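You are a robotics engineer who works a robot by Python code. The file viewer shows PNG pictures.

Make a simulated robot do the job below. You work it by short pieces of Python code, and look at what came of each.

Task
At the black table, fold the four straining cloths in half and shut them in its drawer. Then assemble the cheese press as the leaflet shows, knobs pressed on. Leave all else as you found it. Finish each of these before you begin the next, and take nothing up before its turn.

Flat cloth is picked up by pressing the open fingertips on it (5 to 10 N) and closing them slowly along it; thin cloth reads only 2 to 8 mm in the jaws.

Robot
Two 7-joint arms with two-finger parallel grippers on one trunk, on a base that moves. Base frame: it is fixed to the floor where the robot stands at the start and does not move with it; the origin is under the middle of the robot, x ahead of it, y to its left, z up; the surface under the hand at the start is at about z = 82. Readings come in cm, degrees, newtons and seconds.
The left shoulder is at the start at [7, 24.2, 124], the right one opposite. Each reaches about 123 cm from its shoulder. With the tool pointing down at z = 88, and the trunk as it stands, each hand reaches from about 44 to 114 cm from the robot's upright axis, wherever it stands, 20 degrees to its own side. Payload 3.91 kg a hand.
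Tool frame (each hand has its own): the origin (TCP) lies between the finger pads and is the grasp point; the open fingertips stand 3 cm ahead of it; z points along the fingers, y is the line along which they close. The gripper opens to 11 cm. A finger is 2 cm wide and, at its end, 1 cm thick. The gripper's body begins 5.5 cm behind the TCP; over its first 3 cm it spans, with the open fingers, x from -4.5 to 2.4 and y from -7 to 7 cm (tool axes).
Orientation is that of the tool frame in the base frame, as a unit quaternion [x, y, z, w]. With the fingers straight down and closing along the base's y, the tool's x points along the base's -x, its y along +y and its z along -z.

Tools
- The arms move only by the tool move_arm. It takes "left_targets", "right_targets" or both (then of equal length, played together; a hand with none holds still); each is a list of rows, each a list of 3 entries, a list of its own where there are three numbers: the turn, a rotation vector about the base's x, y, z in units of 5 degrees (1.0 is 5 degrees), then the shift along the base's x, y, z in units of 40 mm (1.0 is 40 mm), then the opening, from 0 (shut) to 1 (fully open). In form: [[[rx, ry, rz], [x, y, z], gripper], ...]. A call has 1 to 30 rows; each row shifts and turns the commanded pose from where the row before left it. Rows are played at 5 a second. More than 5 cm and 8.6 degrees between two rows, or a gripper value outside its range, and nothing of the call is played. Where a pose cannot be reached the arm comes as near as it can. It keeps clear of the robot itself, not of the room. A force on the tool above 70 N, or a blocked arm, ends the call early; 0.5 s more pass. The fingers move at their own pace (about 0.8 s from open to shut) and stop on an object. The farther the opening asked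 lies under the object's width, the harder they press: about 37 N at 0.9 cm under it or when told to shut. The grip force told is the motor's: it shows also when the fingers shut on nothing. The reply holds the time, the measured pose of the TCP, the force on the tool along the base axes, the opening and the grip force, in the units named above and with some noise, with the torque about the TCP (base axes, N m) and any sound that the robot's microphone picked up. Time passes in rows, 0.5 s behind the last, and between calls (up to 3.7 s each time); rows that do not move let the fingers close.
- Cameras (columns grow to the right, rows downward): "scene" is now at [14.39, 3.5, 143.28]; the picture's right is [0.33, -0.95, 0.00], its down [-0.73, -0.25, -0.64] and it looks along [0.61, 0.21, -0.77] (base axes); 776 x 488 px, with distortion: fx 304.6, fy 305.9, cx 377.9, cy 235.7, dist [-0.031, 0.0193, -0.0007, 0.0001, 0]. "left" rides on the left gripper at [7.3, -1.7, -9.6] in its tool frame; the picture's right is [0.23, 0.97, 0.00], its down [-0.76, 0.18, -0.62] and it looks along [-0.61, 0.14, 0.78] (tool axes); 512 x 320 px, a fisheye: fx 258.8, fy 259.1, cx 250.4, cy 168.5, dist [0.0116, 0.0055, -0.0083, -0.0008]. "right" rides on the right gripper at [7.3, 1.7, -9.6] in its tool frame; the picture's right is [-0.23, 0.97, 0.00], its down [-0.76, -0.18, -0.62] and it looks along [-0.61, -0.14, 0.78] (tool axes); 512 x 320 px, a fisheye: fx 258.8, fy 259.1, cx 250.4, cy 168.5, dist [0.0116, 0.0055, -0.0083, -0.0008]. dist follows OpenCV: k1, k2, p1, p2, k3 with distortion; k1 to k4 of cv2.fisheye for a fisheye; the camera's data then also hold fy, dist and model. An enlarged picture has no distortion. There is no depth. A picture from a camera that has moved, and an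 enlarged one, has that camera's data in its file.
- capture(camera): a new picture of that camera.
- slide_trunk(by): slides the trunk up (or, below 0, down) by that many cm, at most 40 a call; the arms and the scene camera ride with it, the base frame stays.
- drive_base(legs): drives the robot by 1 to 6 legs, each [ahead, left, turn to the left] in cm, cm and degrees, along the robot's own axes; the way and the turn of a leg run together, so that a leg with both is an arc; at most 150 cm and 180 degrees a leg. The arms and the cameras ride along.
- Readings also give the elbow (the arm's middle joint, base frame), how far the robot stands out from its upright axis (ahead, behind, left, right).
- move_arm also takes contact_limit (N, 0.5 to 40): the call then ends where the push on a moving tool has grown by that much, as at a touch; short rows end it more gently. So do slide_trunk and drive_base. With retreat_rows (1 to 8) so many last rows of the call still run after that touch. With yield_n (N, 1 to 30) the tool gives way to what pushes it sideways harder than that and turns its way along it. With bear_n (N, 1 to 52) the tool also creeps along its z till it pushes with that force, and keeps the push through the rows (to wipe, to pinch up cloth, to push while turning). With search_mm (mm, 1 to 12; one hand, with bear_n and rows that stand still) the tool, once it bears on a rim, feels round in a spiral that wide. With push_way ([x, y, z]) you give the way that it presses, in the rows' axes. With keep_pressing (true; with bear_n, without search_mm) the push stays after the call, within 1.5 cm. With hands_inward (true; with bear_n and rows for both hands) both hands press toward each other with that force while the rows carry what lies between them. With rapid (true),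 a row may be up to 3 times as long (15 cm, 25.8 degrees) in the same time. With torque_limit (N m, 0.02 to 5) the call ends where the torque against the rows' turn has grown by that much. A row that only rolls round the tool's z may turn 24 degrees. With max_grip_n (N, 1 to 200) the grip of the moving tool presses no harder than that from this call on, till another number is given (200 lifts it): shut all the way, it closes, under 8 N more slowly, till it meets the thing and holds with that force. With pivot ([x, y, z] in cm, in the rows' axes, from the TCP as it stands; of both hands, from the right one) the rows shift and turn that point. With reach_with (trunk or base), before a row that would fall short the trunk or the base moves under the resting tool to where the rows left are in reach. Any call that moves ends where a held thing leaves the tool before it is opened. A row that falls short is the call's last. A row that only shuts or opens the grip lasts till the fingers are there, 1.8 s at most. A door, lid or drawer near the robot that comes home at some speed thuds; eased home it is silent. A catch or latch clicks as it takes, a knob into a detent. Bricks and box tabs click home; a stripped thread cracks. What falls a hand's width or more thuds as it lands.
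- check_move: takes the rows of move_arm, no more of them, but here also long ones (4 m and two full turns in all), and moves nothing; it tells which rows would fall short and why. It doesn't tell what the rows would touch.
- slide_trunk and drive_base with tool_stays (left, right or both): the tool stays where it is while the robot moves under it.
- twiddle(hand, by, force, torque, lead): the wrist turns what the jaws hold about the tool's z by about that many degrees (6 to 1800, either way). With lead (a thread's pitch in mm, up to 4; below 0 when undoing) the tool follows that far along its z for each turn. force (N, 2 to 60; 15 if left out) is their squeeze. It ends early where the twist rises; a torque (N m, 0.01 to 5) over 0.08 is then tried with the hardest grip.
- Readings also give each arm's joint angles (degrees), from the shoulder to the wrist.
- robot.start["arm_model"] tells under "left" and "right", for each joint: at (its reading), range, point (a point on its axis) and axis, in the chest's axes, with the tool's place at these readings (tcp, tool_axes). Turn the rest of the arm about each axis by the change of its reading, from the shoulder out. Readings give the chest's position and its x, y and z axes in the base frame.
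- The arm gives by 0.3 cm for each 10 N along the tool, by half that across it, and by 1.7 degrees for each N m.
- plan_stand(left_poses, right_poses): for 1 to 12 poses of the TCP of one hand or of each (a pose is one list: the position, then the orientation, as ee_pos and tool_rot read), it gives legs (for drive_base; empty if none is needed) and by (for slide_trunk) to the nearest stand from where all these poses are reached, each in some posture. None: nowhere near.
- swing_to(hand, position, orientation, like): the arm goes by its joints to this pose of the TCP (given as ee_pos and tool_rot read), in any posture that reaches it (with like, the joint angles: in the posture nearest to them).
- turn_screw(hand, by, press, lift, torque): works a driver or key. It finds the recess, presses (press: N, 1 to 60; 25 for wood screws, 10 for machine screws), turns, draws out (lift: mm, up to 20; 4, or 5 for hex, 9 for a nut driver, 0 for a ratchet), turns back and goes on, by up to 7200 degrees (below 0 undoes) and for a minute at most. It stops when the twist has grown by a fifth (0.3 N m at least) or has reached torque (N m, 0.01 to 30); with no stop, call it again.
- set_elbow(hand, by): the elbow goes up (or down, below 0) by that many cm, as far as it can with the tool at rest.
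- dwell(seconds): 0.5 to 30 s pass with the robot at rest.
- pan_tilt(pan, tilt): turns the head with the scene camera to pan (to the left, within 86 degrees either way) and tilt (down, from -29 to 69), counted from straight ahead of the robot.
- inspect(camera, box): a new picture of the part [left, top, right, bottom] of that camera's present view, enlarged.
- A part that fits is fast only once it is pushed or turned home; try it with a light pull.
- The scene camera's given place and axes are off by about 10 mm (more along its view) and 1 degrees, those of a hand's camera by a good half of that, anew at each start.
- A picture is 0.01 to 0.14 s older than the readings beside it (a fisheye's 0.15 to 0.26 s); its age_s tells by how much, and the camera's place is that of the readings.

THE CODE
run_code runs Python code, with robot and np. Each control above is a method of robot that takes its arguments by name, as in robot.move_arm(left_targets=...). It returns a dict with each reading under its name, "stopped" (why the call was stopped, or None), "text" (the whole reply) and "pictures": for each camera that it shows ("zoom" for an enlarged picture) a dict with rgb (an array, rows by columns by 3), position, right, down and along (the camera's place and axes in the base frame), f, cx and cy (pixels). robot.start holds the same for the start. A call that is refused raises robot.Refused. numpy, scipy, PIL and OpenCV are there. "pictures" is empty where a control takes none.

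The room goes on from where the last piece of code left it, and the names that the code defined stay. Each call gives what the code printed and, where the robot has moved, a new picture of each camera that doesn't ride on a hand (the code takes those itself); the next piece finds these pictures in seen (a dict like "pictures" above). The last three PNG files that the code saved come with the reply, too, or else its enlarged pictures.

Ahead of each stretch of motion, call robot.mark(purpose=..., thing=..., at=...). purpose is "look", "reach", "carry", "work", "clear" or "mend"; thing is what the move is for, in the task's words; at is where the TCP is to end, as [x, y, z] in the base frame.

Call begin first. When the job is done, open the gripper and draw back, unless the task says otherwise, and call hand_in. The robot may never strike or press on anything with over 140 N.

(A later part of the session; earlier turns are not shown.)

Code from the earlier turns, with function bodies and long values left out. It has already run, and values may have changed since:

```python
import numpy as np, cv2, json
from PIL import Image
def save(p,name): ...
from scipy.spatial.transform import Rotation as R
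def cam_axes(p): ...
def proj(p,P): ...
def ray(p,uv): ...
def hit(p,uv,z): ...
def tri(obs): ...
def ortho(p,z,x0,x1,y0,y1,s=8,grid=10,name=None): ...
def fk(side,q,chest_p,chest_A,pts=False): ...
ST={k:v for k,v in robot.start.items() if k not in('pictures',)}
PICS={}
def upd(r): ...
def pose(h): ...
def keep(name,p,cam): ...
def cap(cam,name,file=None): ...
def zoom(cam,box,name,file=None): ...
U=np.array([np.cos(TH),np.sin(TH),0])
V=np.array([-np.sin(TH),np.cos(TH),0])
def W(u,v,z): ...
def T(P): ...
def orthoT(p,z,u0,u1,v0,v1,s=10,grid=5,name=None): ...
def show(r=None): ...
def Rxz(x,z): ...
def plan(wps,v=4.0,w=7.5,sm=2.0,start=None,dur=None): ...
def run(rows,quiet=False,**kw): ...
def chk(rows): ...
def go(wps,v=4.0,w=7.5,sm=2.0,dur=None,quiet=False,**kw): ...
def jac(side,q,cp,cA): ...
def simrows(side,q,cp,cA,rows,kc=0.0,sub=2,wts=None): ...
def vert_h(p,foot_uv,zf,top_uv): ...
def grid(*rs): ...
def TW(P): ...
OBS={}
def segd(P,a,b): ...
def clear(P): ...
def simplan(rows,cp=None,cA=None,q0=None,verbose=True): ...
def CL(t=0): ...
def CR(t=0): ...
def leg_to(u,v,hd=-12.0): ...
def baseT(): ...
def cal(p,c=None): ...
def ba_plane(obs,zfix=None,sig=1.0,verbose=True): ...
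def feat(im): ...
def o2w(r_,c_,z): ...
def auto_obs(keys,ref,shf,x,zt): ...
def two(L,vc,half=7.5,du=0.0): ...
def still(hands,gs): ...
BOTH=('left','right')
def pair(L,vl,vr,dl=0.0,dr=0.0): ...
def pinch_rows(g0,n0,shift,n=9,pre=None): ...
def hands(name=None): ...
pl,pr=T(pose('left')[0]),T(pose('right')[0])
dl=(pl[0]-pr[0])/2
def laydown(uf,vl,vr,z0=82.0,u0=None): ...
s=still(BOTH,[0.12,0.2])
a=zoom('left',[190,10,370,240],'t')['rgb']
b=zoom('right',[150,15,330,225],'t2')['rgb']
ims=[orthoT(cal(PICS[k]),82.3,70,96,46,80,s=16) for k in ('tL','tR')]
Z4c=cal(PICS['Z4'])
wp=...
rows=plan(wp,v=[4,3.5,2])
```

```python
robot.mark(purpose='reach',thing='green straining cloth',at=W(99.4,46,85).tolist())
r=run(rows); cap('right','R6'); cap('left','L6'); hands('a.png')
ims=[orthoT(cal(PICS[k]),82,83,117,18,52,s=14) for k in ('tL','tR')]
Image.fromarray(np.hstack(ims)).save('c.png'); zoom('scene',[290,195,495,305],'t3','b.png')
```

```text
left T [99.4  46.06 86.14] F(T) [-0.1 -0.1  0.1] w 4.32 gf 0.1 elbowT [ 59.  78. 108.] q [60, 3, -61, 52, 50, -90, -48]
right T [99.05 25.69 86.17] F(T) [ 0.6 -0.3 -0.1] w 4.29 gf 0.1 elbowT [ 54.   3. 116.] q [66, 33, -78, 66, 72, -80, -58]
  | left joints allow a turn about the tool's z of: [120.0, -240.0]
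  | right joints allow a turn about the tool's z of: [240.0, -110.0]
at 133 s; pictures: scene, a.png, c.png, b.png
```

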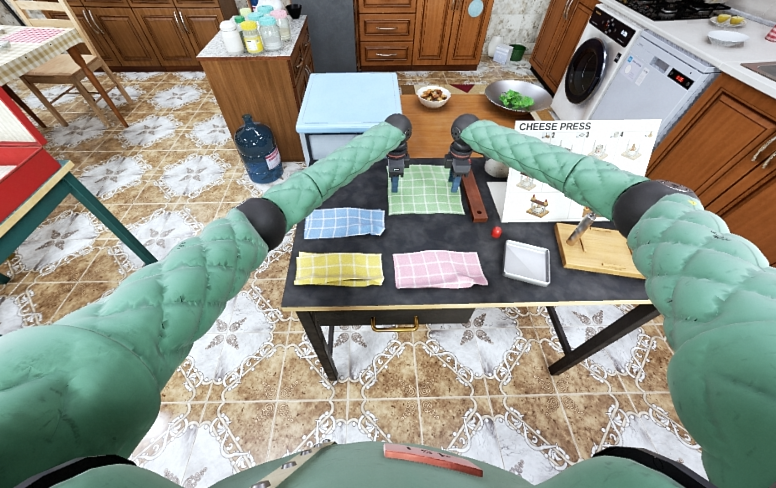

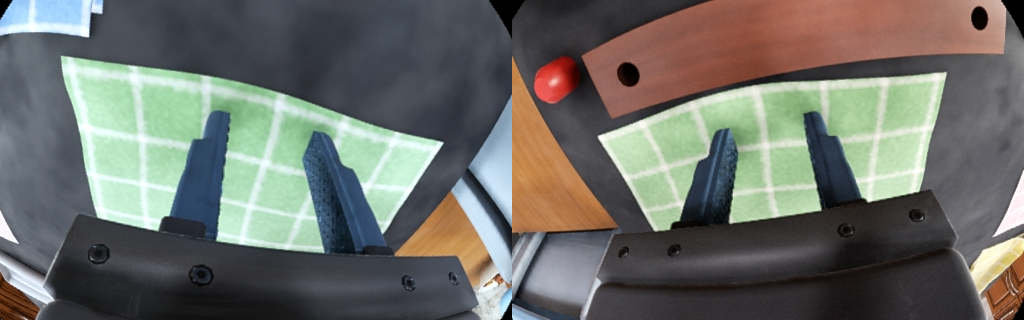

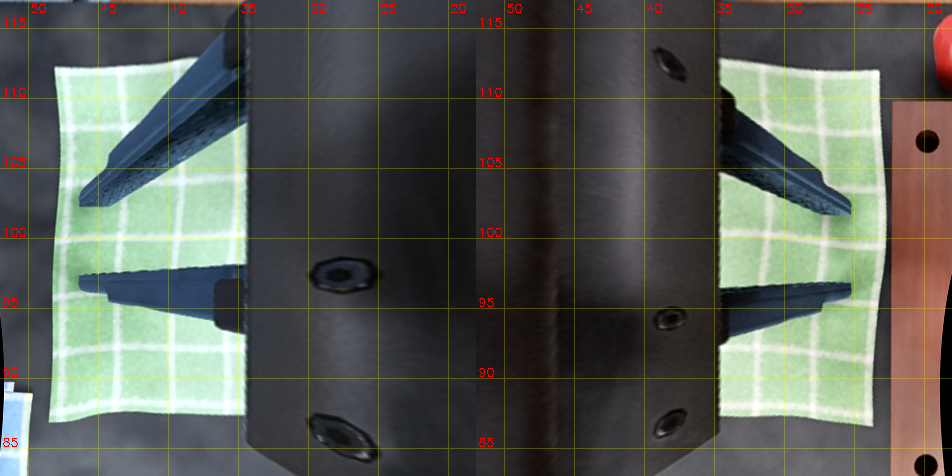

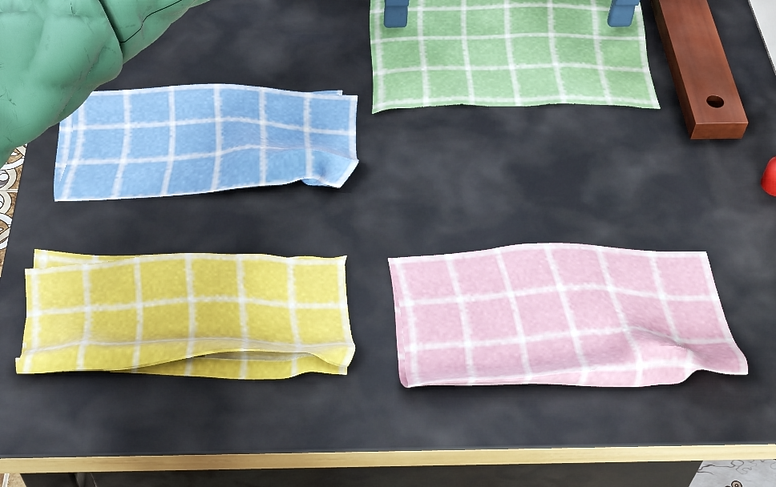

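```python
robot.mark(purpose='work',thing='green straining cloth',at=W(99.4,46,85).tolist())
r=run(still(BOTH,[0.4]*6+list(np.linspace(0.4,0,11)[1:])+[0]),bear_n=9)
a=hands()
if min(ST[h+'_grip_width'] for h in BOTH)>0.05:
    pl,pr=T(pose('left')[0]),T(pose('right')[0]); dl=(pl[0]-pr[0])/2
    robot.mark(purpose='work',thing='green straining cloth',at=W(96,46,98).tolist())
    rows=plan(pair([(99.25,88,0,0),(99.0,97,6,0),(96,98,15,0)],pl[1]+0.1,pr[1]-0.1,dl,-dl),v=[1.2,2,2]); simplan(rows)
    r=run(rows); a=np.vstack([a,hands()])
Image.fromarray(a).save('a.png'); zoom('scene',[365,130,495,230],'t','b.png')
```

```text
left T [99.44 46.01 85.12] F(T) [-3.9  0.5  9.4] w 0.17 gf 37.1 elbowT [ 59.  77. 108.] q [60, 2, -61, 50, 49, -89, -49]
right T [99.15 25.74 85.17] F(T) [1.1 2.5 7.1] w 0.33 gf 5.9 elbowT [ 54.   4. 115.] q [66, 32, -78, 64, 72, -80, -59]
  | left_mean force: [-1.87, 0.45, 8.23]
  | right_mean force: [0.18, 0.75, 8.27]
  | left joints allow a turn about the tool's z of: [120.0, -240.0]
  | right joints allow a turn about the tool's z of: [240.0, -110.0]
left end elbow [ 60.  85. 111.] clear {'box': 9} margins [107, 25, 81, 49, 113, 22, 123]
right end elbow [ 49.  -3. 113.] clear {'post1': 7, 'leaflet': 4} margins [106, 55, 72, 57, 94, 27, 112]
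left T [96.14 46.11 97.54] F(T) [ 0.1 -0.8  0. ] w 0.17 gf 37.2 elbowT [ 59.  85. 109.] q [60, 10, -61, 76, 43, -92, -37]
right T [95.89 25.62 97.57] F(T) [0.1 0.9 0.1] w 0.2 gf 37.1 elbowT [ 50.  -4. 120.] q [68, 43, -76, 87, 64, -76, -48]
  | left joints allow a turn about the tool's z of: [140.0, -210.0]
  | right joints allow a turn about the tool's z of: [280.0, -120.0]
at 145 s; pictures: scene, a.png, b.png
```

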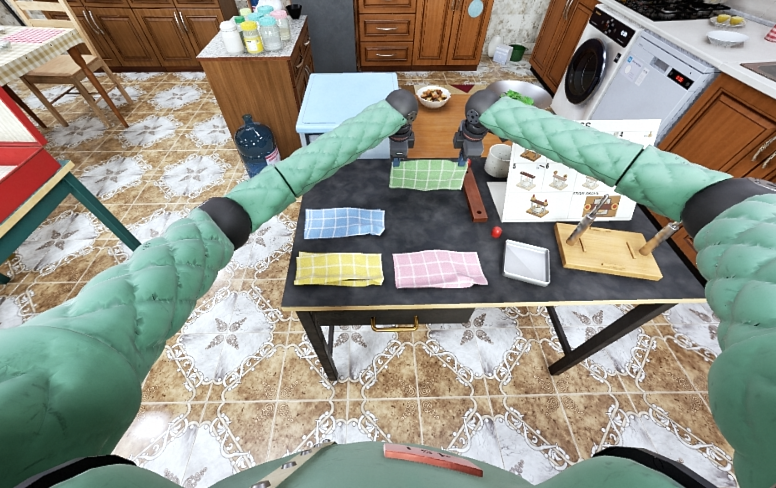

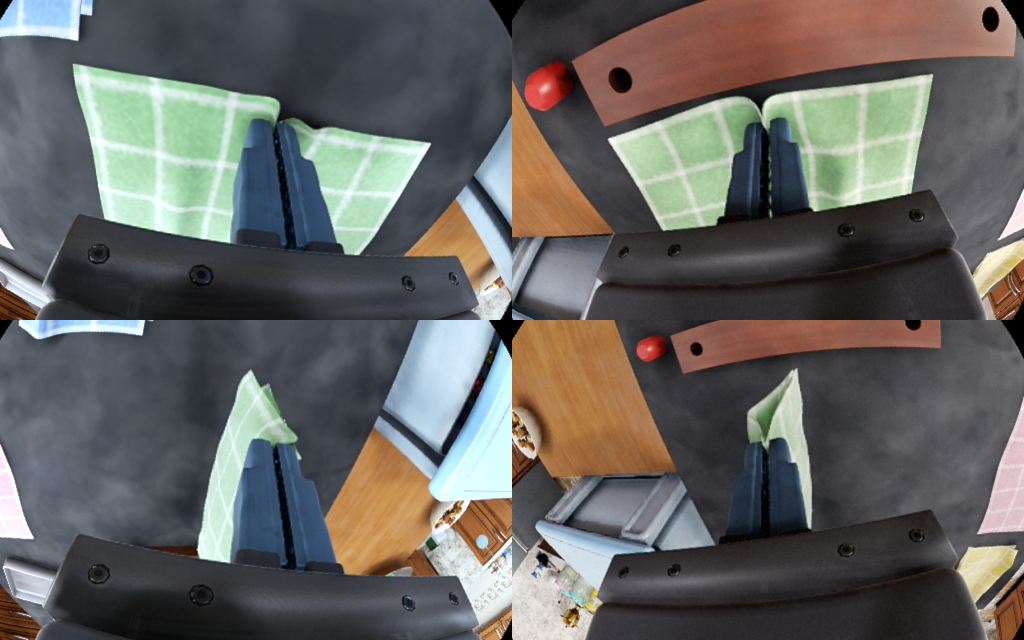

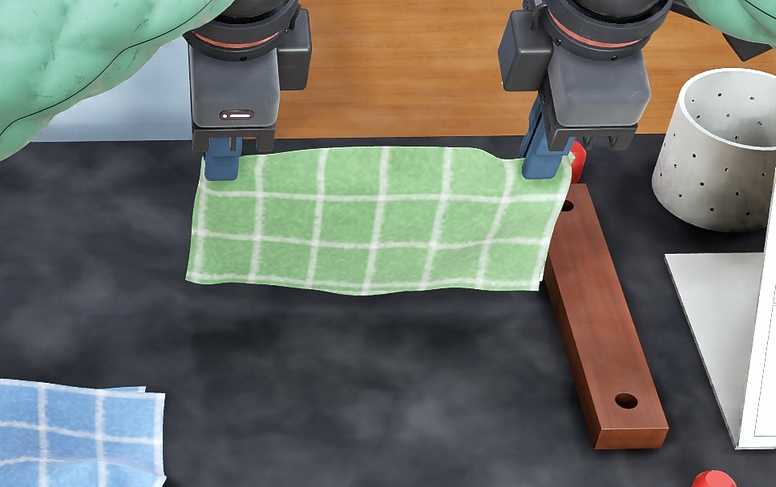

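```python
robot.mark(purpose='work',thing='green straining cloth',at=W(77.5,46.5,86).tolist())
rows=laydown(77.5,46.5,26.05); chk(rows); simplan(rows); r=run(rows,quiet=True)
robot.mark(purpose='clear',thing='green straining cloth',at=W(75,46.5,93).tolist())
rows=plan(pair([(74.8,87.3,42,0.28),(74,93,30,0.4)],46.5,26.05),v=1.8)
s=still(BOTH,[0.12,0.2]); r=run({h:s[h]+[[x[0],x[1],max(x[2],0.2)] for x in rows[h]] for h in BOTH})
hands()
a=zoom('left',[190,10,370,240],'t')['rgb']; b=zoom('right',[150,15,330,225],'t2')['rgb']
Image.fromarray(np.hstack([a,b])).save('a.png')
ims=[orthoT(cal(PICS[k]),82.3,70,96,18,52,s=16) for k in ('tL','tR')]
Image.fromarray(np.hstack(ims)).save('c.png')
Z9=zoom('scene',[290,285,490,345],'Z9','b.png')
```

```text
14 rows: every row is in reach
left end elbow [50. 94. 99.] clear {'table': 8} margins [109, 34, 70, 40, 121, 24, 137]
right end elbow [ 32. -13. 107.] clear {'post1': 10, 'leaflet': 10, 'table': 13} margins [102, 66, 73, 29, 102, 38, 125]
left T [74.04 46.47 92.96] F(T) [0.1 0.7 0.2] w 4.26 gf 0.0 elbowT [50. 94. 99.] q [47, 20, -69, 110, 22, -96, -18]
right T [73.98 26.03 93.01] F(T) [-0.3 -0.4  0.1] w 4.29 gf 0.1 elbowT [ 36. -15. 117.] q [55, 60, -78, 121, 38, -70, -24]
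  | left joints allow a turn about the tool's z of: [210.0, -140.0]
  | right joints allow a turn about the tool's z of: [270.0, -180.0]
at 151 s; pictures: scene, a.png, c.png, b.png
```

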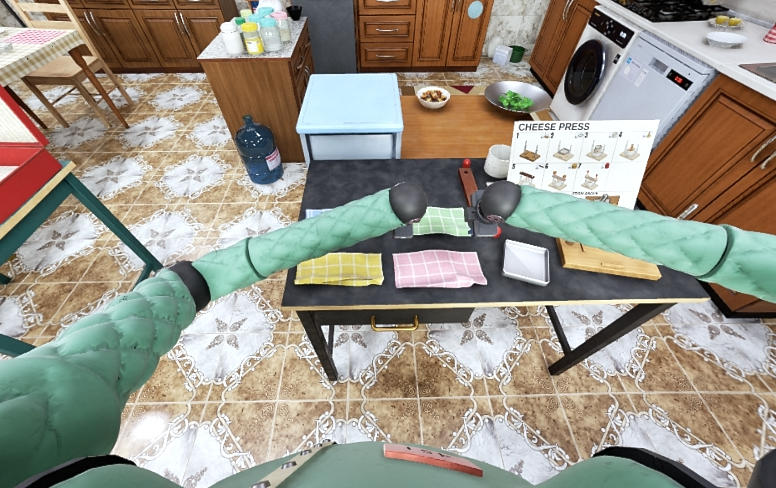

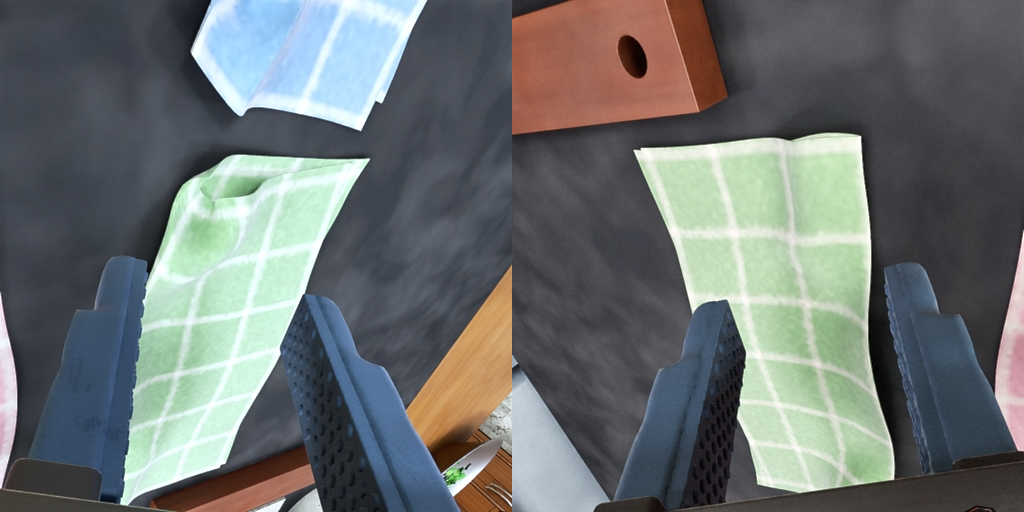

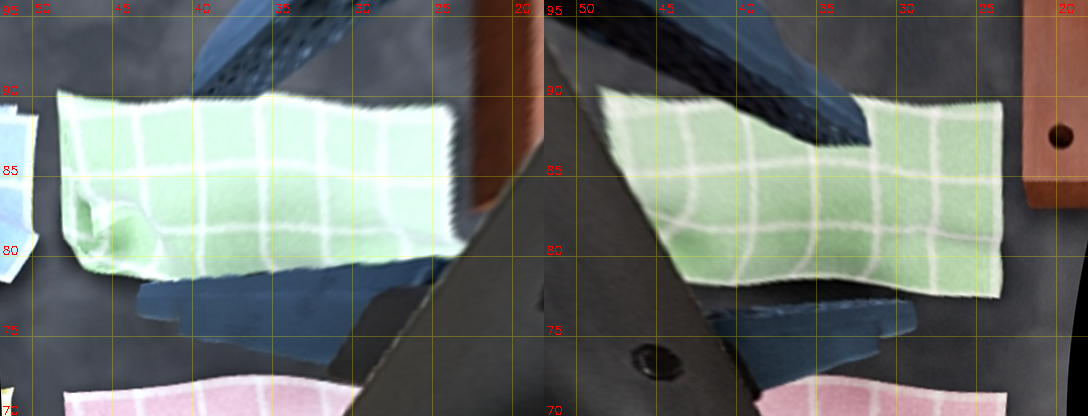

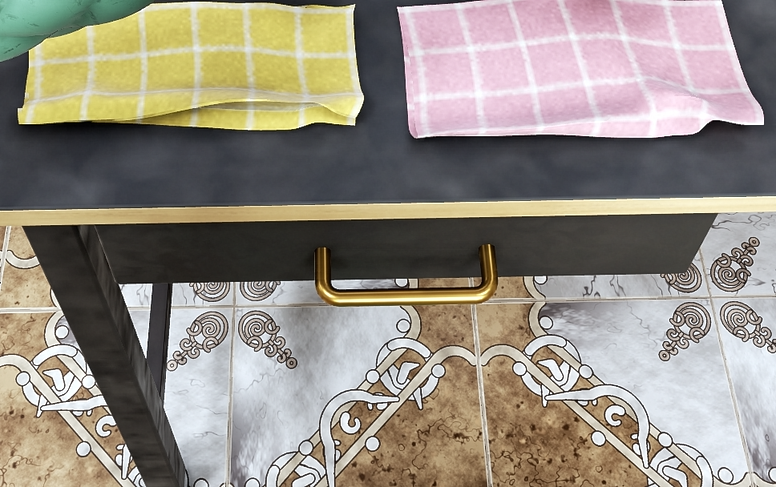

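```python
c1,c2,c9=cal(PICS['Z1']),cal(PICS['Z2']),cal(PICS['Z9'])
for nm,o in [('right root',[(c1,(400,229)),(c2,(273,277)),(c9,(487,249))]),('left root',[(c1,(257,158)),(c2,(431,334)),(c9,(322,252))]),
 ('right corner',[(c1,(366,261)),(c2,(274,240)),(c9,(485,293))]),('left corner',[(c1,(232,192)),(c2,(436,299)),(c9,(327,295))]),('front bottom right',[(c1,(610,373)),(c2,(83,165)),(c9,(688,272))])]:
    X_,e=tri(o); print(nm,T(X_).round(2),e)
print('bar centre',T(hit(c9,[(350,298),(460,296)],73.6)).round(2))
print('table edge',T(hit(c9,[(20,210),(760,196)],82)).round(2))
def hitplane(p,uv,n,d):
    v=ray(p,uv); o=np.array(p['position']); t=(d-o@n)/(v@n); return o+v*t[:,None]
print('front corners',T(hitplane(c9,[(118,284),(688,272),(97,224),(717,212)],U,56.3)).round(1))
print(ST['stands out'],ST['trunk travel left (down, up)'])
```

```text
right root [55.6  42.12 73.52] [0.04, 0.15, 0.18]
left root [55.72 54.27 73.57] [0.06, 0.28, 0.25]
right corner [52.21 42.5  73.71] [0.05, 0.14, 0.16]
left corner [52.48 53.9  73.33] [0.1, 0.12, 0.16]
front bottom right [55.73 26.09 68.17] [0.17, 0.1, 0.2]
bar centre [[51.98 52.15 73.6 ]
 [51.91 44.32 73.6 ]]
table edge [[55.22 74.24 82.  ]
 [54.88 24.38 82.  ]]
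front corners [[56.3 70.  67. ]
 [56.3 25.4 66.5]
 [56.3 69.9 77.4]
 [56.3 25.7 76.8]]
[74.0, 27.0, 48.0, 78.0] [-78.5, 15.5]
at 151 s; pictures: none, as the robot has not moved
```

```python
robot.mark(purpose='reach',thing="black table's drawer",at=W(52.5,41,93).tolist())
leg=leg_to(-17,50,-12.4); print(leg)
r=upd(robot.drive_base(legs=[leg])); show(r); print(baseT(),ST['stands out'])
Rd=R.from_rotvec([0,0,np.radians(-0.39)]); UD=Rd.apply(U); VD=Rd.apply(V)
RH=Rd*CL(42); zt_=RH.apply([0,0,1.]); bar=W(51.9,48.2,73.55)
pre=bar-zt_*6.5; grasp=bar-zt_*1.2
wp={'left':[(W(46,46,85),Rd*CL(40),0.3),(pre,RH,0.27)]}
rows=plan(wp,v=[3.5,3]); chk(rows); simplan(rows)
wp2={'left':wp['left']+[(grasp,RH,0.27),(grasp-UD*33,RH,0)]}; rows2=plan(wp2,v=4); chk(rows2); simplan(rows2)
```

```text
[-21.27569127335118, -5.318218450088192, 0.29999999999999893]
left T [52.73 41.5  92.99] F(T) [0.1 0.7 0.1] w 4.26 gf 0.1 elbowT [29. 89. 99.] q [47, 20, -69, 110, 22, -96, -18]
right T [52.68 21.03 93.03] F(T) [ 0.1 -0.7 -0.2] w 4.29 gf 0.0 elbowT [ 15. -20. 117.] q [55, 60, -78, 121, 38, -70, -24]
(array([-17.4,  49.3]), -12.4) [74.0, 27.0, 48.0, 78.0]
8 rows: every row is in reach
left end elbow [19. 96. 95.] clear {} margins [101, 44, 69, 29, 142, 19, 156]
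17 rows: every row is in reach
left end elbow [-4. 97. 86.] clear {'table': 13} margins [71, 44, 69, 18, 134, 19, 156]
at 153 s; pictures: scene
```

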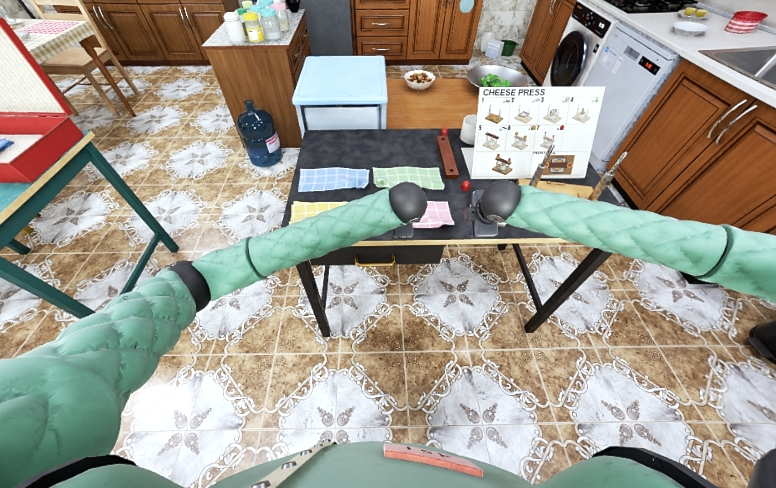

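```python
robot.mark(purpose='reach',thing="drawer handle",at=grasp.tolist())
r=run(rows)
p=cap('left','L7'); im=p['rgb'].copy()
for P in [W(51.9,v,73.55) for v in (43,46,48.2,50,53)]+[W(55.6,42.12,73.52),W(55.72,54.27,73.57)]:
    u_,v_=proj(cal(p),P)[0]; cv2.circle(im,(int(u_),int(v_)),2,(0,0,255),-1)
Image.fromarray(im).resize((1024,640)).save('a.png')
```

```text
left T [47.63 48.29 78.33] F(T) [-0.1  0.8  0.5] w 3.14 gf 0.1 elbowT [21. 97. 95.] q [37, 29, -78, 111, 0, -81, -10]
right T [52.76 21.07 93.01] F(T) [-0.3 -0.2  0. ] w 4.29 gf 0.1 elbowT [ 15. -20. 117.] q [55, 60, -78, 121, 38, -70, -24]
  | left joints allow a turn about the tool's z of: [220.0, -180.0]
at 155 s; pictures: scene, a.png
```

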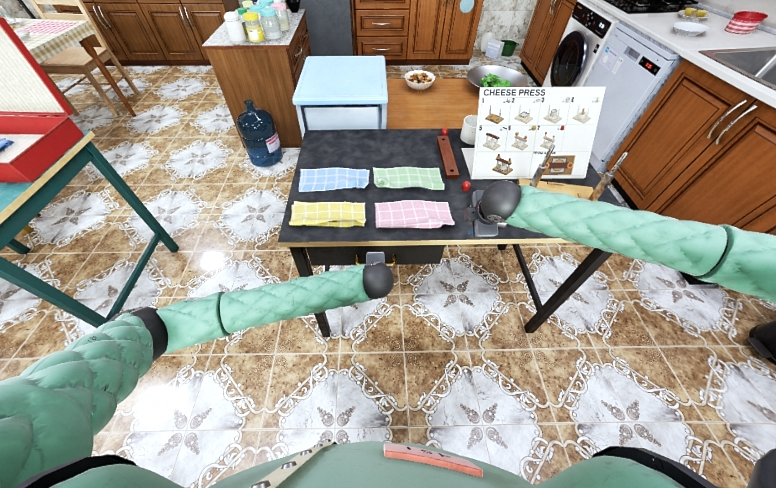

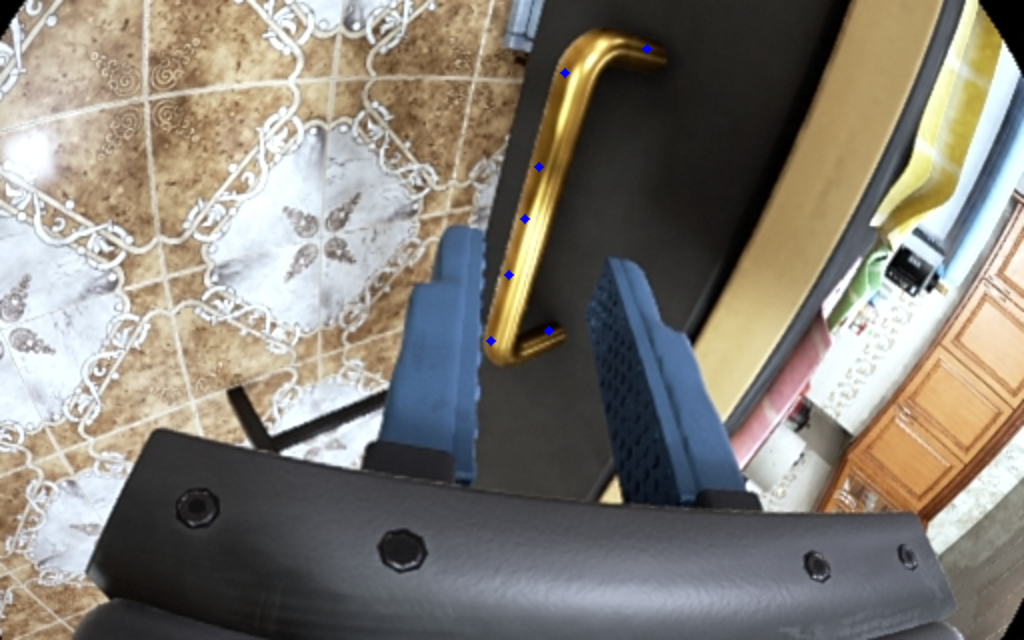

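```python
grasp=grasp+RH.apply([0,0.3,0])
r=go({'left':[(grasp,RH,0.27)]},v=1.8,contact_limit=10)
if not r['stopped']:
    r=run(still(['left'],[0.0]))
    robot.mark(purpose='work',thing="drawer",at=(grasp-UD*30).tolist())
    p0,r0=pose('left')
    r=go({'left':[(p0-UD*4,None,0),(p0-UD*22,None,0)]},v=[1.2,2.5],yield_n=8)
    print(r['text'])
```

```text
left T [51.28 48.18 74.71] F(T) [-0.1  0.9  0.5] w 3.14 gf 0.0 elbowT [21. 95. 95.] q [37, 27, -78, 104, 1, -76, -11]
right T [52.77 21.07 93.01] F(T) [-0.4 -0.3  0.3] w 4.29 gf 0.1 elbowT [ 15. -20. 117.] q [55, 60, -78, 121, 38, -70, -24]
  | left joints allow a turn about the tool's z of: [220.0, -170.0]
left T [51.22 48.22 74.63] F(T) [-3.7  0.9  0.3] w 1.16 gf 36.7 elbowT [21. 95. 95.] q [37, 28, -78, 104, 0, -76, -10]
right T [52.77 21.08 93.01] F(T) [-0.3 -0.3  0.1] w 4.29 gf 0.0 elbowT [ 15. -20. 117.] q [55, 60, -78, 121, 38, -70, -24]
  | left_mean force: [-0.77, 1.02, 0.5]
  | right_mean force: [-0.39, -0.28, 0.17]
  | left joints allow a turn about the tool's z of: [220.0, -170.0]
left T [29.33 48.34 74.64] F(T) [ 2.  -2.1  0.6] w 1.16 gf 37.2 elbowT [10. 98. 90.] q [24, 31, -84, 121, -15, -88, -5]
right T [52.76 21.08 93.02] F(T) [-0.2 -0.4  0.4] w 4.29 gf 0.0 elbowT [ 15. -20. 117.] q [55, 60, -78, 120, 38, -70, -24]
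  | left joints allow a turn about the tool's z of: [230.0, -180.0]
t: 161.4
left_ee_pos: [38.74, 41.19, 74.64]
left_tool_rot: [0.725, 0.587, 0.225, 0.282]
left_contact_force: [1.5, -2.5, 0.6]
left_moment: [-0.2, -0.05, 0.06]
left_grip_width: 1.16
left_finger_force: 37.2
left_joint angles: [24.0, 31.0, -83.5, 121.0, -15.3, -88.5, -4.7]
left_elbow: [30.6, 94.1, 90.1]
right_ee_pos: [55.99, 9.65, 93.02]
right_tool_rot: [-0.609, 0.75, -0.203, 0.16]
right_contact_force: [-0.3, -0.3, 0.4]
right_moment: [0.06, -0.04, 0.04]
right_grip_width: 4.29
right_finger_force: 0.0
right_joint angles: [55.2, 59.5, -77.5, 120.5, 38.0, -69.9, -23.7]
right_elbow: [10.4, -22.2, 117.3]
left joints allow a turn about the tool's z of: [230.0, -180.0]
trunk travel left (down, up): [-78.5, 15.5]
robot x, y, heading: [-6.73, 51.81, -12.4]
stands out: [74.0, 27.0, 57.0, 78.0]
chest position: [-5.55, 51.7, 133.99]
chest axes: [[0.9761, -0.2171, -0.007], [0.2171, 0.9761, 0.0022], [0.0063, -0.0037, 1.0]]
head pan, tilt: [-0.1, 50.1]
at 161 s; pictures: scene
```

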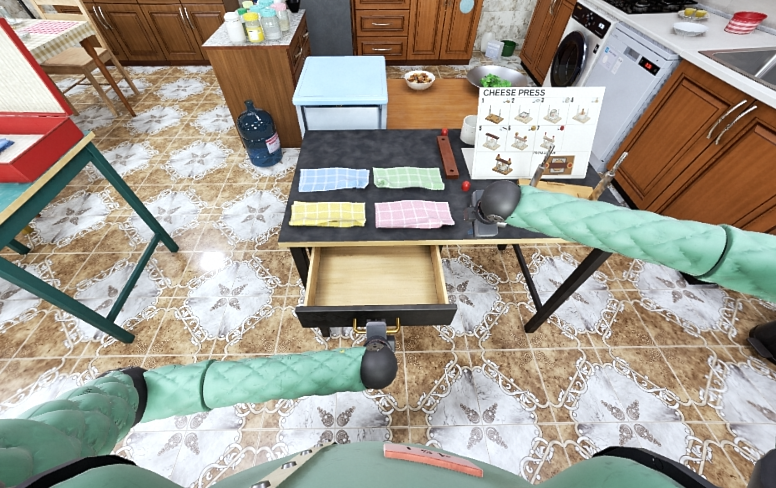

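```python
Z10=zoom('scene',[280,225,470,345],'Z10','a.png'); c10=cal(Z10)
orthoT(c10,69,25,75,20,76,s=12,name='b.png')
```

```text
at 161 s; pictures: a.png, b.png
```

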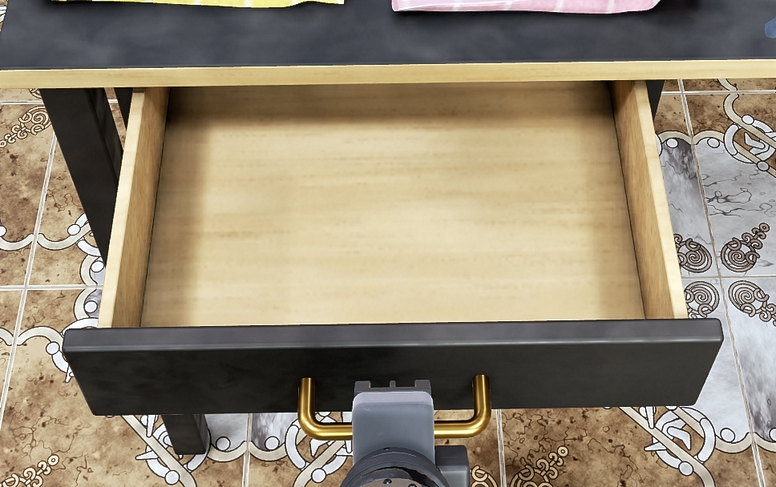

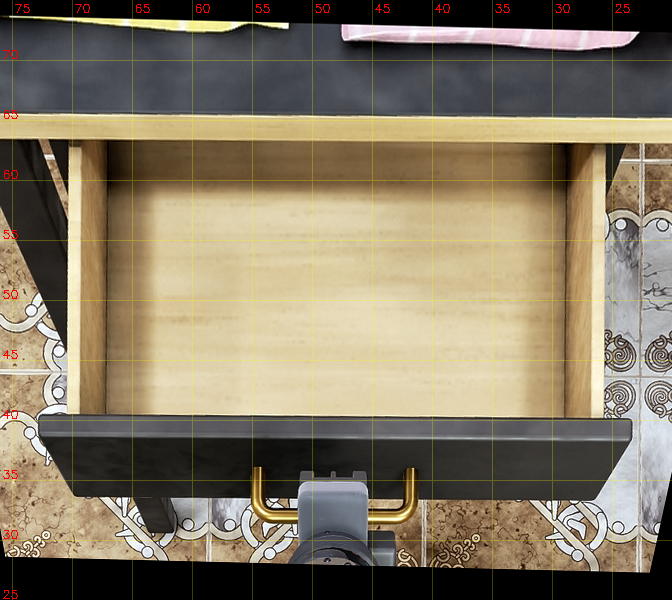

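```python
p0,r0=pose('left')
r=go({'left':[(p0-UD*11,None,0)]},v=1.0,sm=1.0,contact_limit=7)
Z10=zoom('scene',[270,225,480,380],'Z10','a.png'); c10=cal(Z10)
orthoT(c10,69,15,75,20,76,s=12,name='b.png')
```

```text
left T [18.31 48.4  74.65] F(T) [1.7 3.8 0.5] w 1.16 gf 37.2 elbowT [ 5. 99. 88.] q [18, 31, -89, 126, -24, -94, -2]
right T [52.76 21.08 93.02] F(T) [-0.3 -0.3  0.3] w 4.29 gf 0.1 elbowT [ 15. -20. 117.] q [55, 60, -78, 120, 38, -70, -24]
  | left joints allow a turn about the tool's z of: [230.0, -190.0]
at 166 s; pictures: scene, a.png, b.png
```

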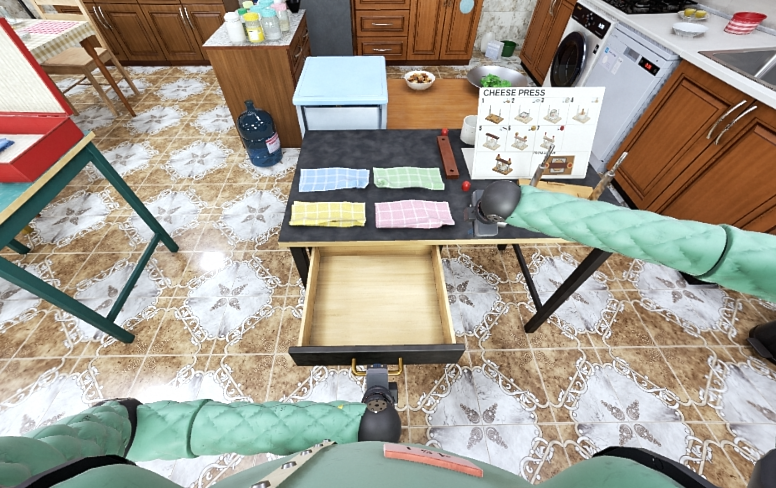

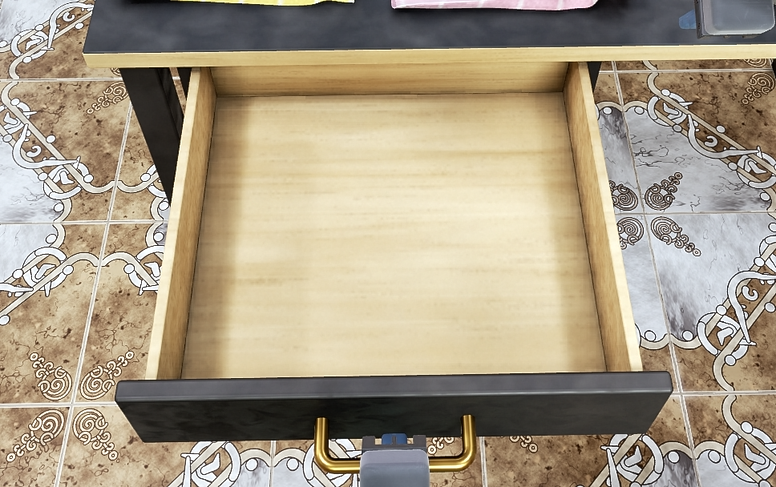

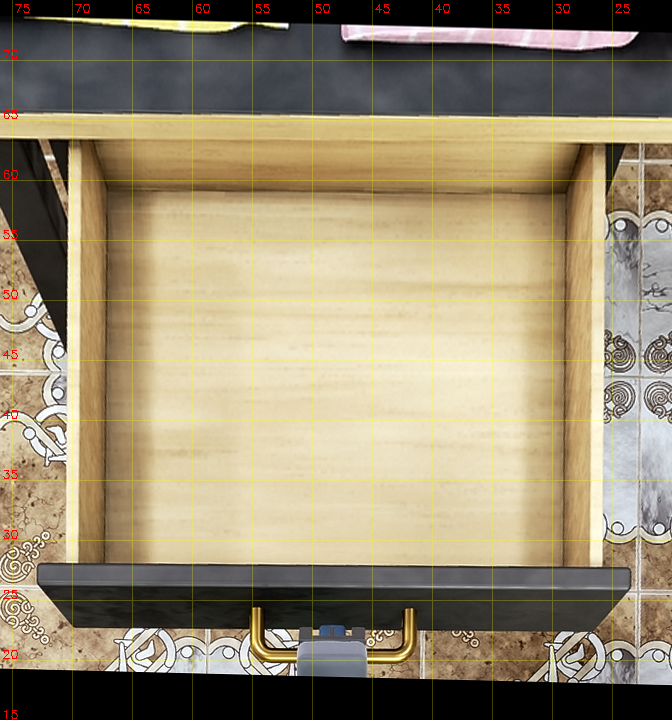

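```python
robot.mark(purpose='clear',thing='drawer handle',at=W(16,48.4,77.3).tolist())
p0,r0=pose('left'); r=run(still(['left'],[0.27]),quiet=True)
r=go({'left':[(p0-zt_*3.6,None,0.27),(W(17.5,48,86),CL(36),0.3)]},v=[2,3.5],quiet=True,sm=1.5)
robot.mark(purpose='reach',thing='pink straining cloth',at=W(60,45.7,85).tolist())
wp={'left':[(W(38,47,92),CL(18),0.36),(W(58,45.7,91),CL(0),0.36),(W(60.2,45.7,87.2),CL(0),0.36)],
    'right':[(W(55,23,93),CR(18),0.36),(W(59.5,25.5,91),CR(0),0.36),(W(60.6,25.5,87.2),CR(0),0.36)]}
rows=plan(wp,v=[4.2,4.2,2]); chk(rows); simplan(rows); r=run(rows)
def inspect_fold(u0,u1,v0,v1,z=82.4):
    hands()
    a=zoom('left',[170,30,400,220],'t')['rgb']; b=zoom('right',[130,30,360,220],'t2')['rgb']
    Image.fromarray(np.hstack([a,b])).save('a.png')
    ims=[orthoT(cal(PICS[k]),z,u0,u1,v0,v1,s=18,grid=2) for k in ('tL','tR')]
    Image.fromarray(np.hstack(ims)).save('c.png')
inspect_fold(54,76,20,52); cap('left','L8'); cap('right','R8'); Image.fromarray(hands()).save('b.png')
```

```text
15 rows: every row is in reach
left end elbow [ 34.  88. 106.] clear {} margins [85, 43, 66, 6, 106, 6, 145]
right end elbow [ 24. -10. 110.] clear {} margins [115, 66, 72, 24, 99, 25, 130]
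left T [60.22 45.71 87.14] F(T) [-0.4 -0.1 -0.1] w 3.96 gf 0.2 elbowT [30. 86. 99.] q [46, 16, -58, 89, 47, -102, -33]
right T [60.53 25.53 87.24] F(T) [0.4 0.3 0.3] w 3.99 gf 0.0 elbowT [ 25. -10. 114.] q [60, 44, -78, 97, 67, -83, -40]
  | left joints allow a turn about the tool's z of: [150.0, -240.0]
  | right joints allow a turn about the tool's z of: [240.0, -130.0]
at 172 s; pictures: scene, a.png, c.png, b.png
```

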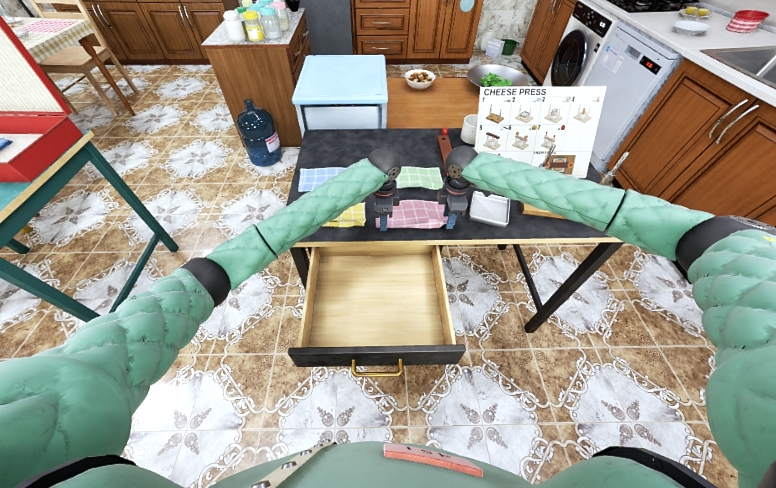

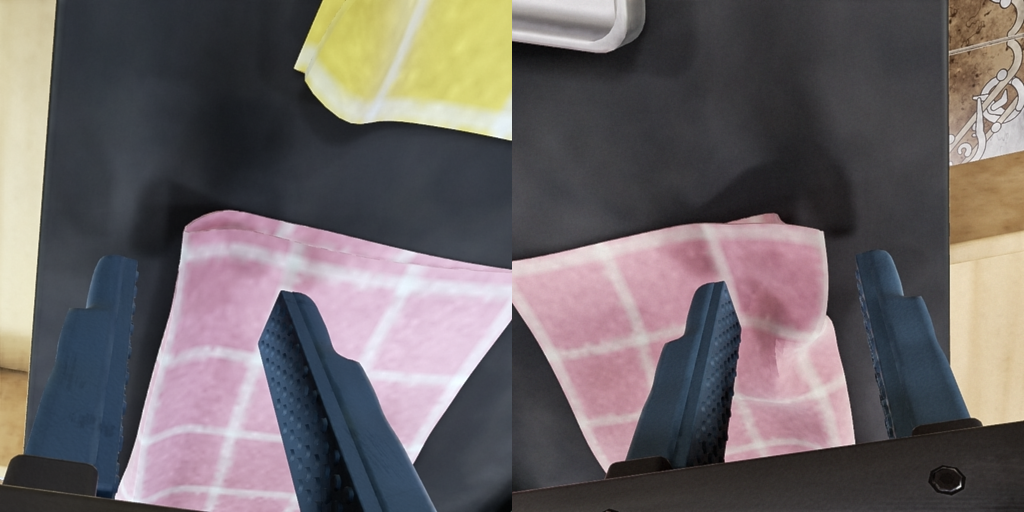

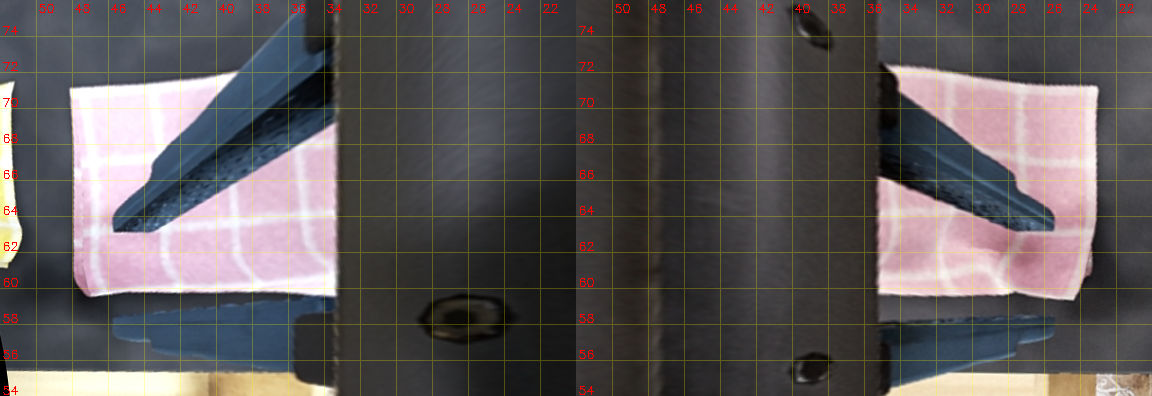

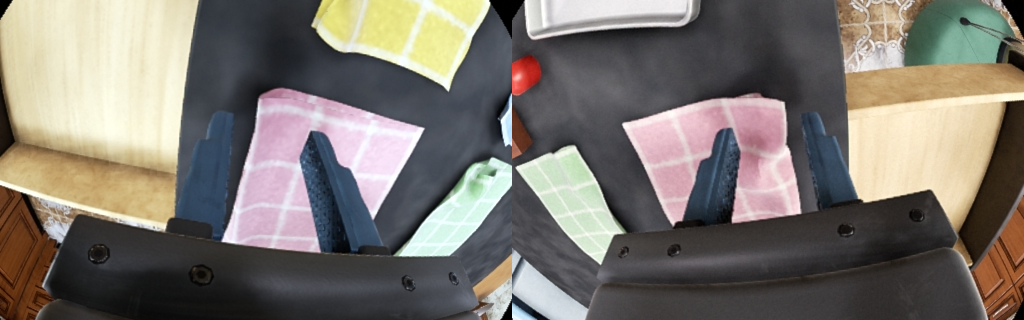

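```python
robot.mark(purpose='work',thing='pink straining cloth',at=W(61.4,45.7,85).tolist())
rows=pinch_rows(0.36,9,1.8,pre={'left':-0.6*U,'right':-0.9*U}); rows={h:rows[h][:-1] for h in rows}
r=run(rows,bear_n=8)
a=hands()
if min(ST[h+'_grip_width'] for h in BOTH)>0.05:
    pl,pr=T(pose('left')[0]),T(pose('right')[0]); dl=(pl[0]-pr[0])/2; um=(pl[0]+pr[0])/2
    robot.mark(purpose='carry',thing='pink straining cloth',at=W(56,47,97).tolist())
    rows=plan(pair([(um,88,0,0),(um-1,95,0,0),(um-6,97,0,0)],pl[1]+0.1,pr[1]-0.1,dl,-dl),v=[1.2,2,2.5])
    r=run(rows); a=np.vstack([a,hands()])
Image.fromarray(a).save('a.png'); zoom('scene',[340,160,500,280],'t','b.png')
```

```text
left T [61.31 45.63 85.15] F(T) [-5.6  0.1  8.9] w 0.56 gf 7.5 elbowT [30. 85. 99.] q [46, 16, -59, 86, 46, -100, -35]
right T [61.45 25.5  85.26] F(T) [-4.5 -0.6  7.2] w 0.2 gf 37.0 elbowT [ 26.  -9. 113.] q [59, 43, -78, 93, 67, -82, -41]
  | left joints allow a turn about the tool's z of: [150.0, -190.0]
  | right joints allow a turn about the tool's z of: [270.0, -130.0]
left T [55.44 45.85 96.72] F(T) [-0.   0.2 -0.3] w 0.2 gf 37.0 elbowT [ 34.  91. 107.] q [56, 22, -67, 101, 60, -103, -21]
right T [55.57 25.39 96.72] F(T) [0.2 0.  0.8] w 0.2 gf 36.9 elbowT [ 23. -14. 118.] q [63, 50, -74, 108, 71, -90, -34]
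  | left joints allow a turn about the tool's z of: [150.0, -200.0]
  | right joints allow a turn about the tool's z of: [220.0, -140.0]
at 180 s; pictures: scene, a.png, b.png
```

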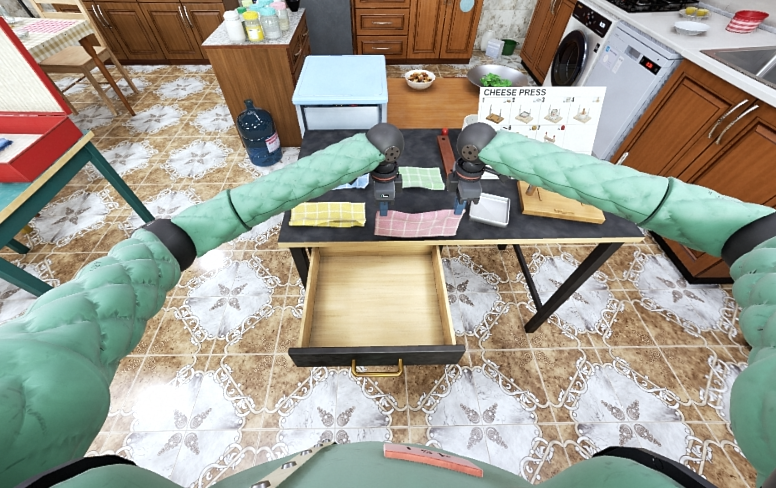

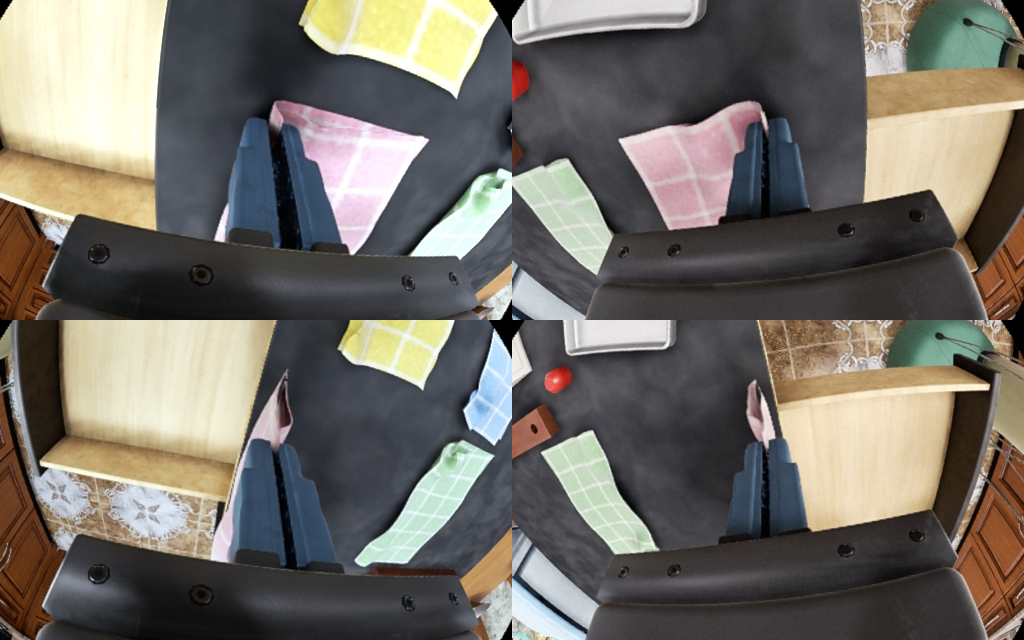

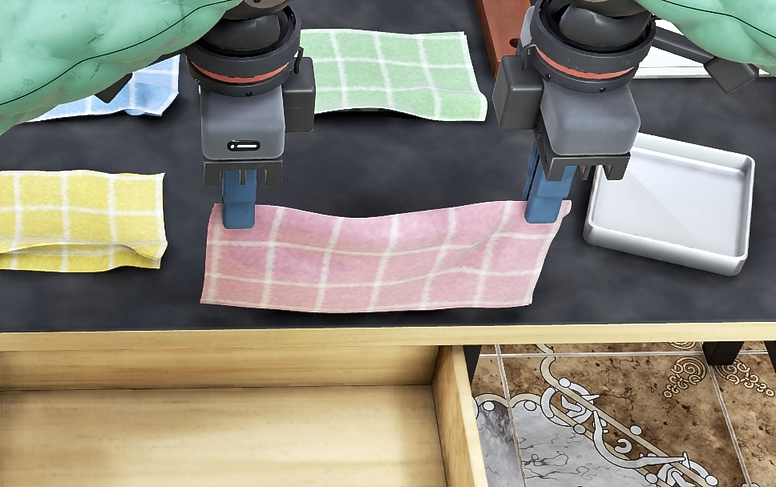

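```python
A=zoom('left',[10,85,110,185],'dA'); B=zoom('right',[400,20,500,120],'dB')
Image.fromarray(np.hstack([A['rgb'],B['rgb']])).save('a.png')
C=zoom('scene',[400,235,470,375],'dC','b.png')
```

```text
at 180 s; pictures: a.png, b.png
```

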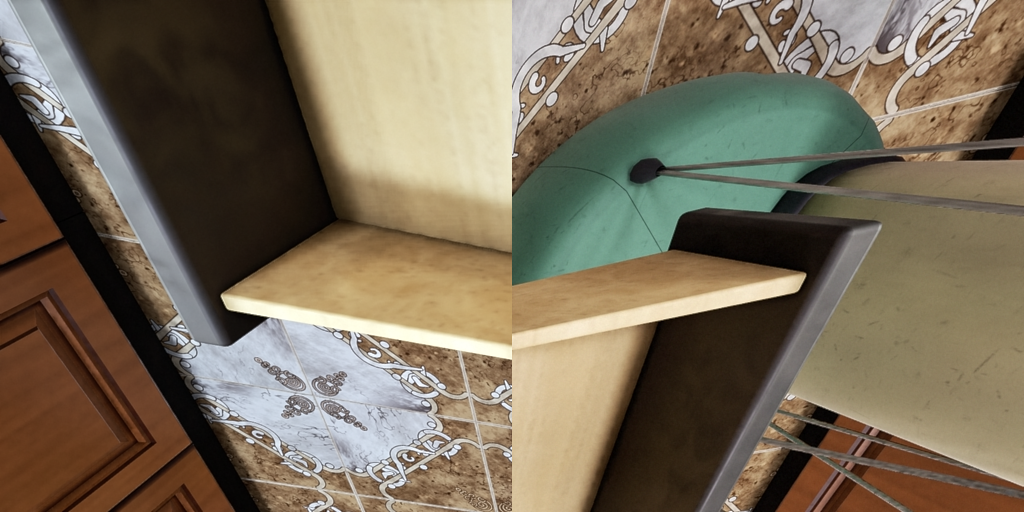

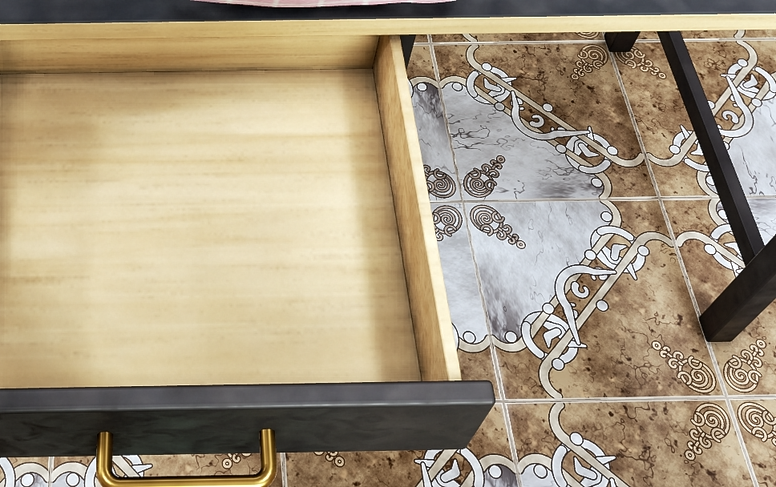

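```python
cA_,cB_,cC_=cal(PICS['dA']),cal(PICS['dB']),cal(PICS['dC'])
X_,e=tri([(cA_,(222,295)),(cB_,(801-512,290)),(cC_,(447,380))]); print('rim inner corner',T(X_).round(2),e); rim=T(X_)
X_,e=tri([(cA_,(226,310)),(cB_,(806-512,274)),(cC_,(461,380))]); print('rim outer corner',T(X_).round(2),e)
print('floor corner via front plane',T(hitplane(cA_,[(337,220)],U,rim[0])).round(2),'via side plane',T(hitplane(cA_,[(337,220)],V,rim[1])).round(2))
print('floor line right cam',T(hitplane(cB_,[(657-512,324),(600-512,490)],U,rim[0])).round(2))
print('floor line scene',T(hitplane(cC_,[(374,69),(421,375)],V,rim[1])).round(2))
X_,e=tri([(cA_,(228,345)),(cB_,(850-512,226)),(cC_,(489,381))]); print('panel top inner',T(X_).round(2),e)
```

```text
rim inner corner [24.48 29.21 78.24] [0.18, 0.21, 0.15]
rim outer corner [24.48 28.33 78.26] [0.08, 0.07, 0.03]
floor corner via front plane [[24.48 29.08 69.65]] via side plane [[24.64 29.21 69.84]]
floor line right cam [[24.48 32.89 69.93]
 [24.48 47.25 70.12]]
floor line scene [[57.24 29.21 71.12]
 [27.96 29.21 69.66]]
panel top inner [24.13 26.35 78.71] [0.11, 0.18, 0.13]
at 180 s; pictures: none, as the robot has not moved
```

```python
def front_lay(zf,hw,via):
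    L=via+[(29.5,zf+15.6,0,0),(27.8,zf+13.4,-3,0),(31.6,zf+8.6,-10,0),(35.4,zf+5.5,-17,0),(38.2,zf+4.5,-20,0)]
    return pair(L,48.1+hw,48.1-hw)
pl,pr=T(pose('left')[0]),T(pose('right')[0]); hw=np.linalg.norm(pl-pr)/2; print(hw)
rows=plan(front_lay(69.9,hw,[(45,95.5,0,0)]),v=[3,3,1.5,1.8,1.8,1.5]); chk(rows); simplan(rows)
```

```text
10.230573053353364
24 rows: every row is in reach
left end elbow [ 24. 103. 104.] clear {'table': 8} margins [111, 47, 62, 14, 94, 14, 150]
right end elbow [ 22.  -6. 103.] clear {'table': 8} margins [108, 62, 63, 13, 94, 21, 138]
at 180 s; pictures: scene
```

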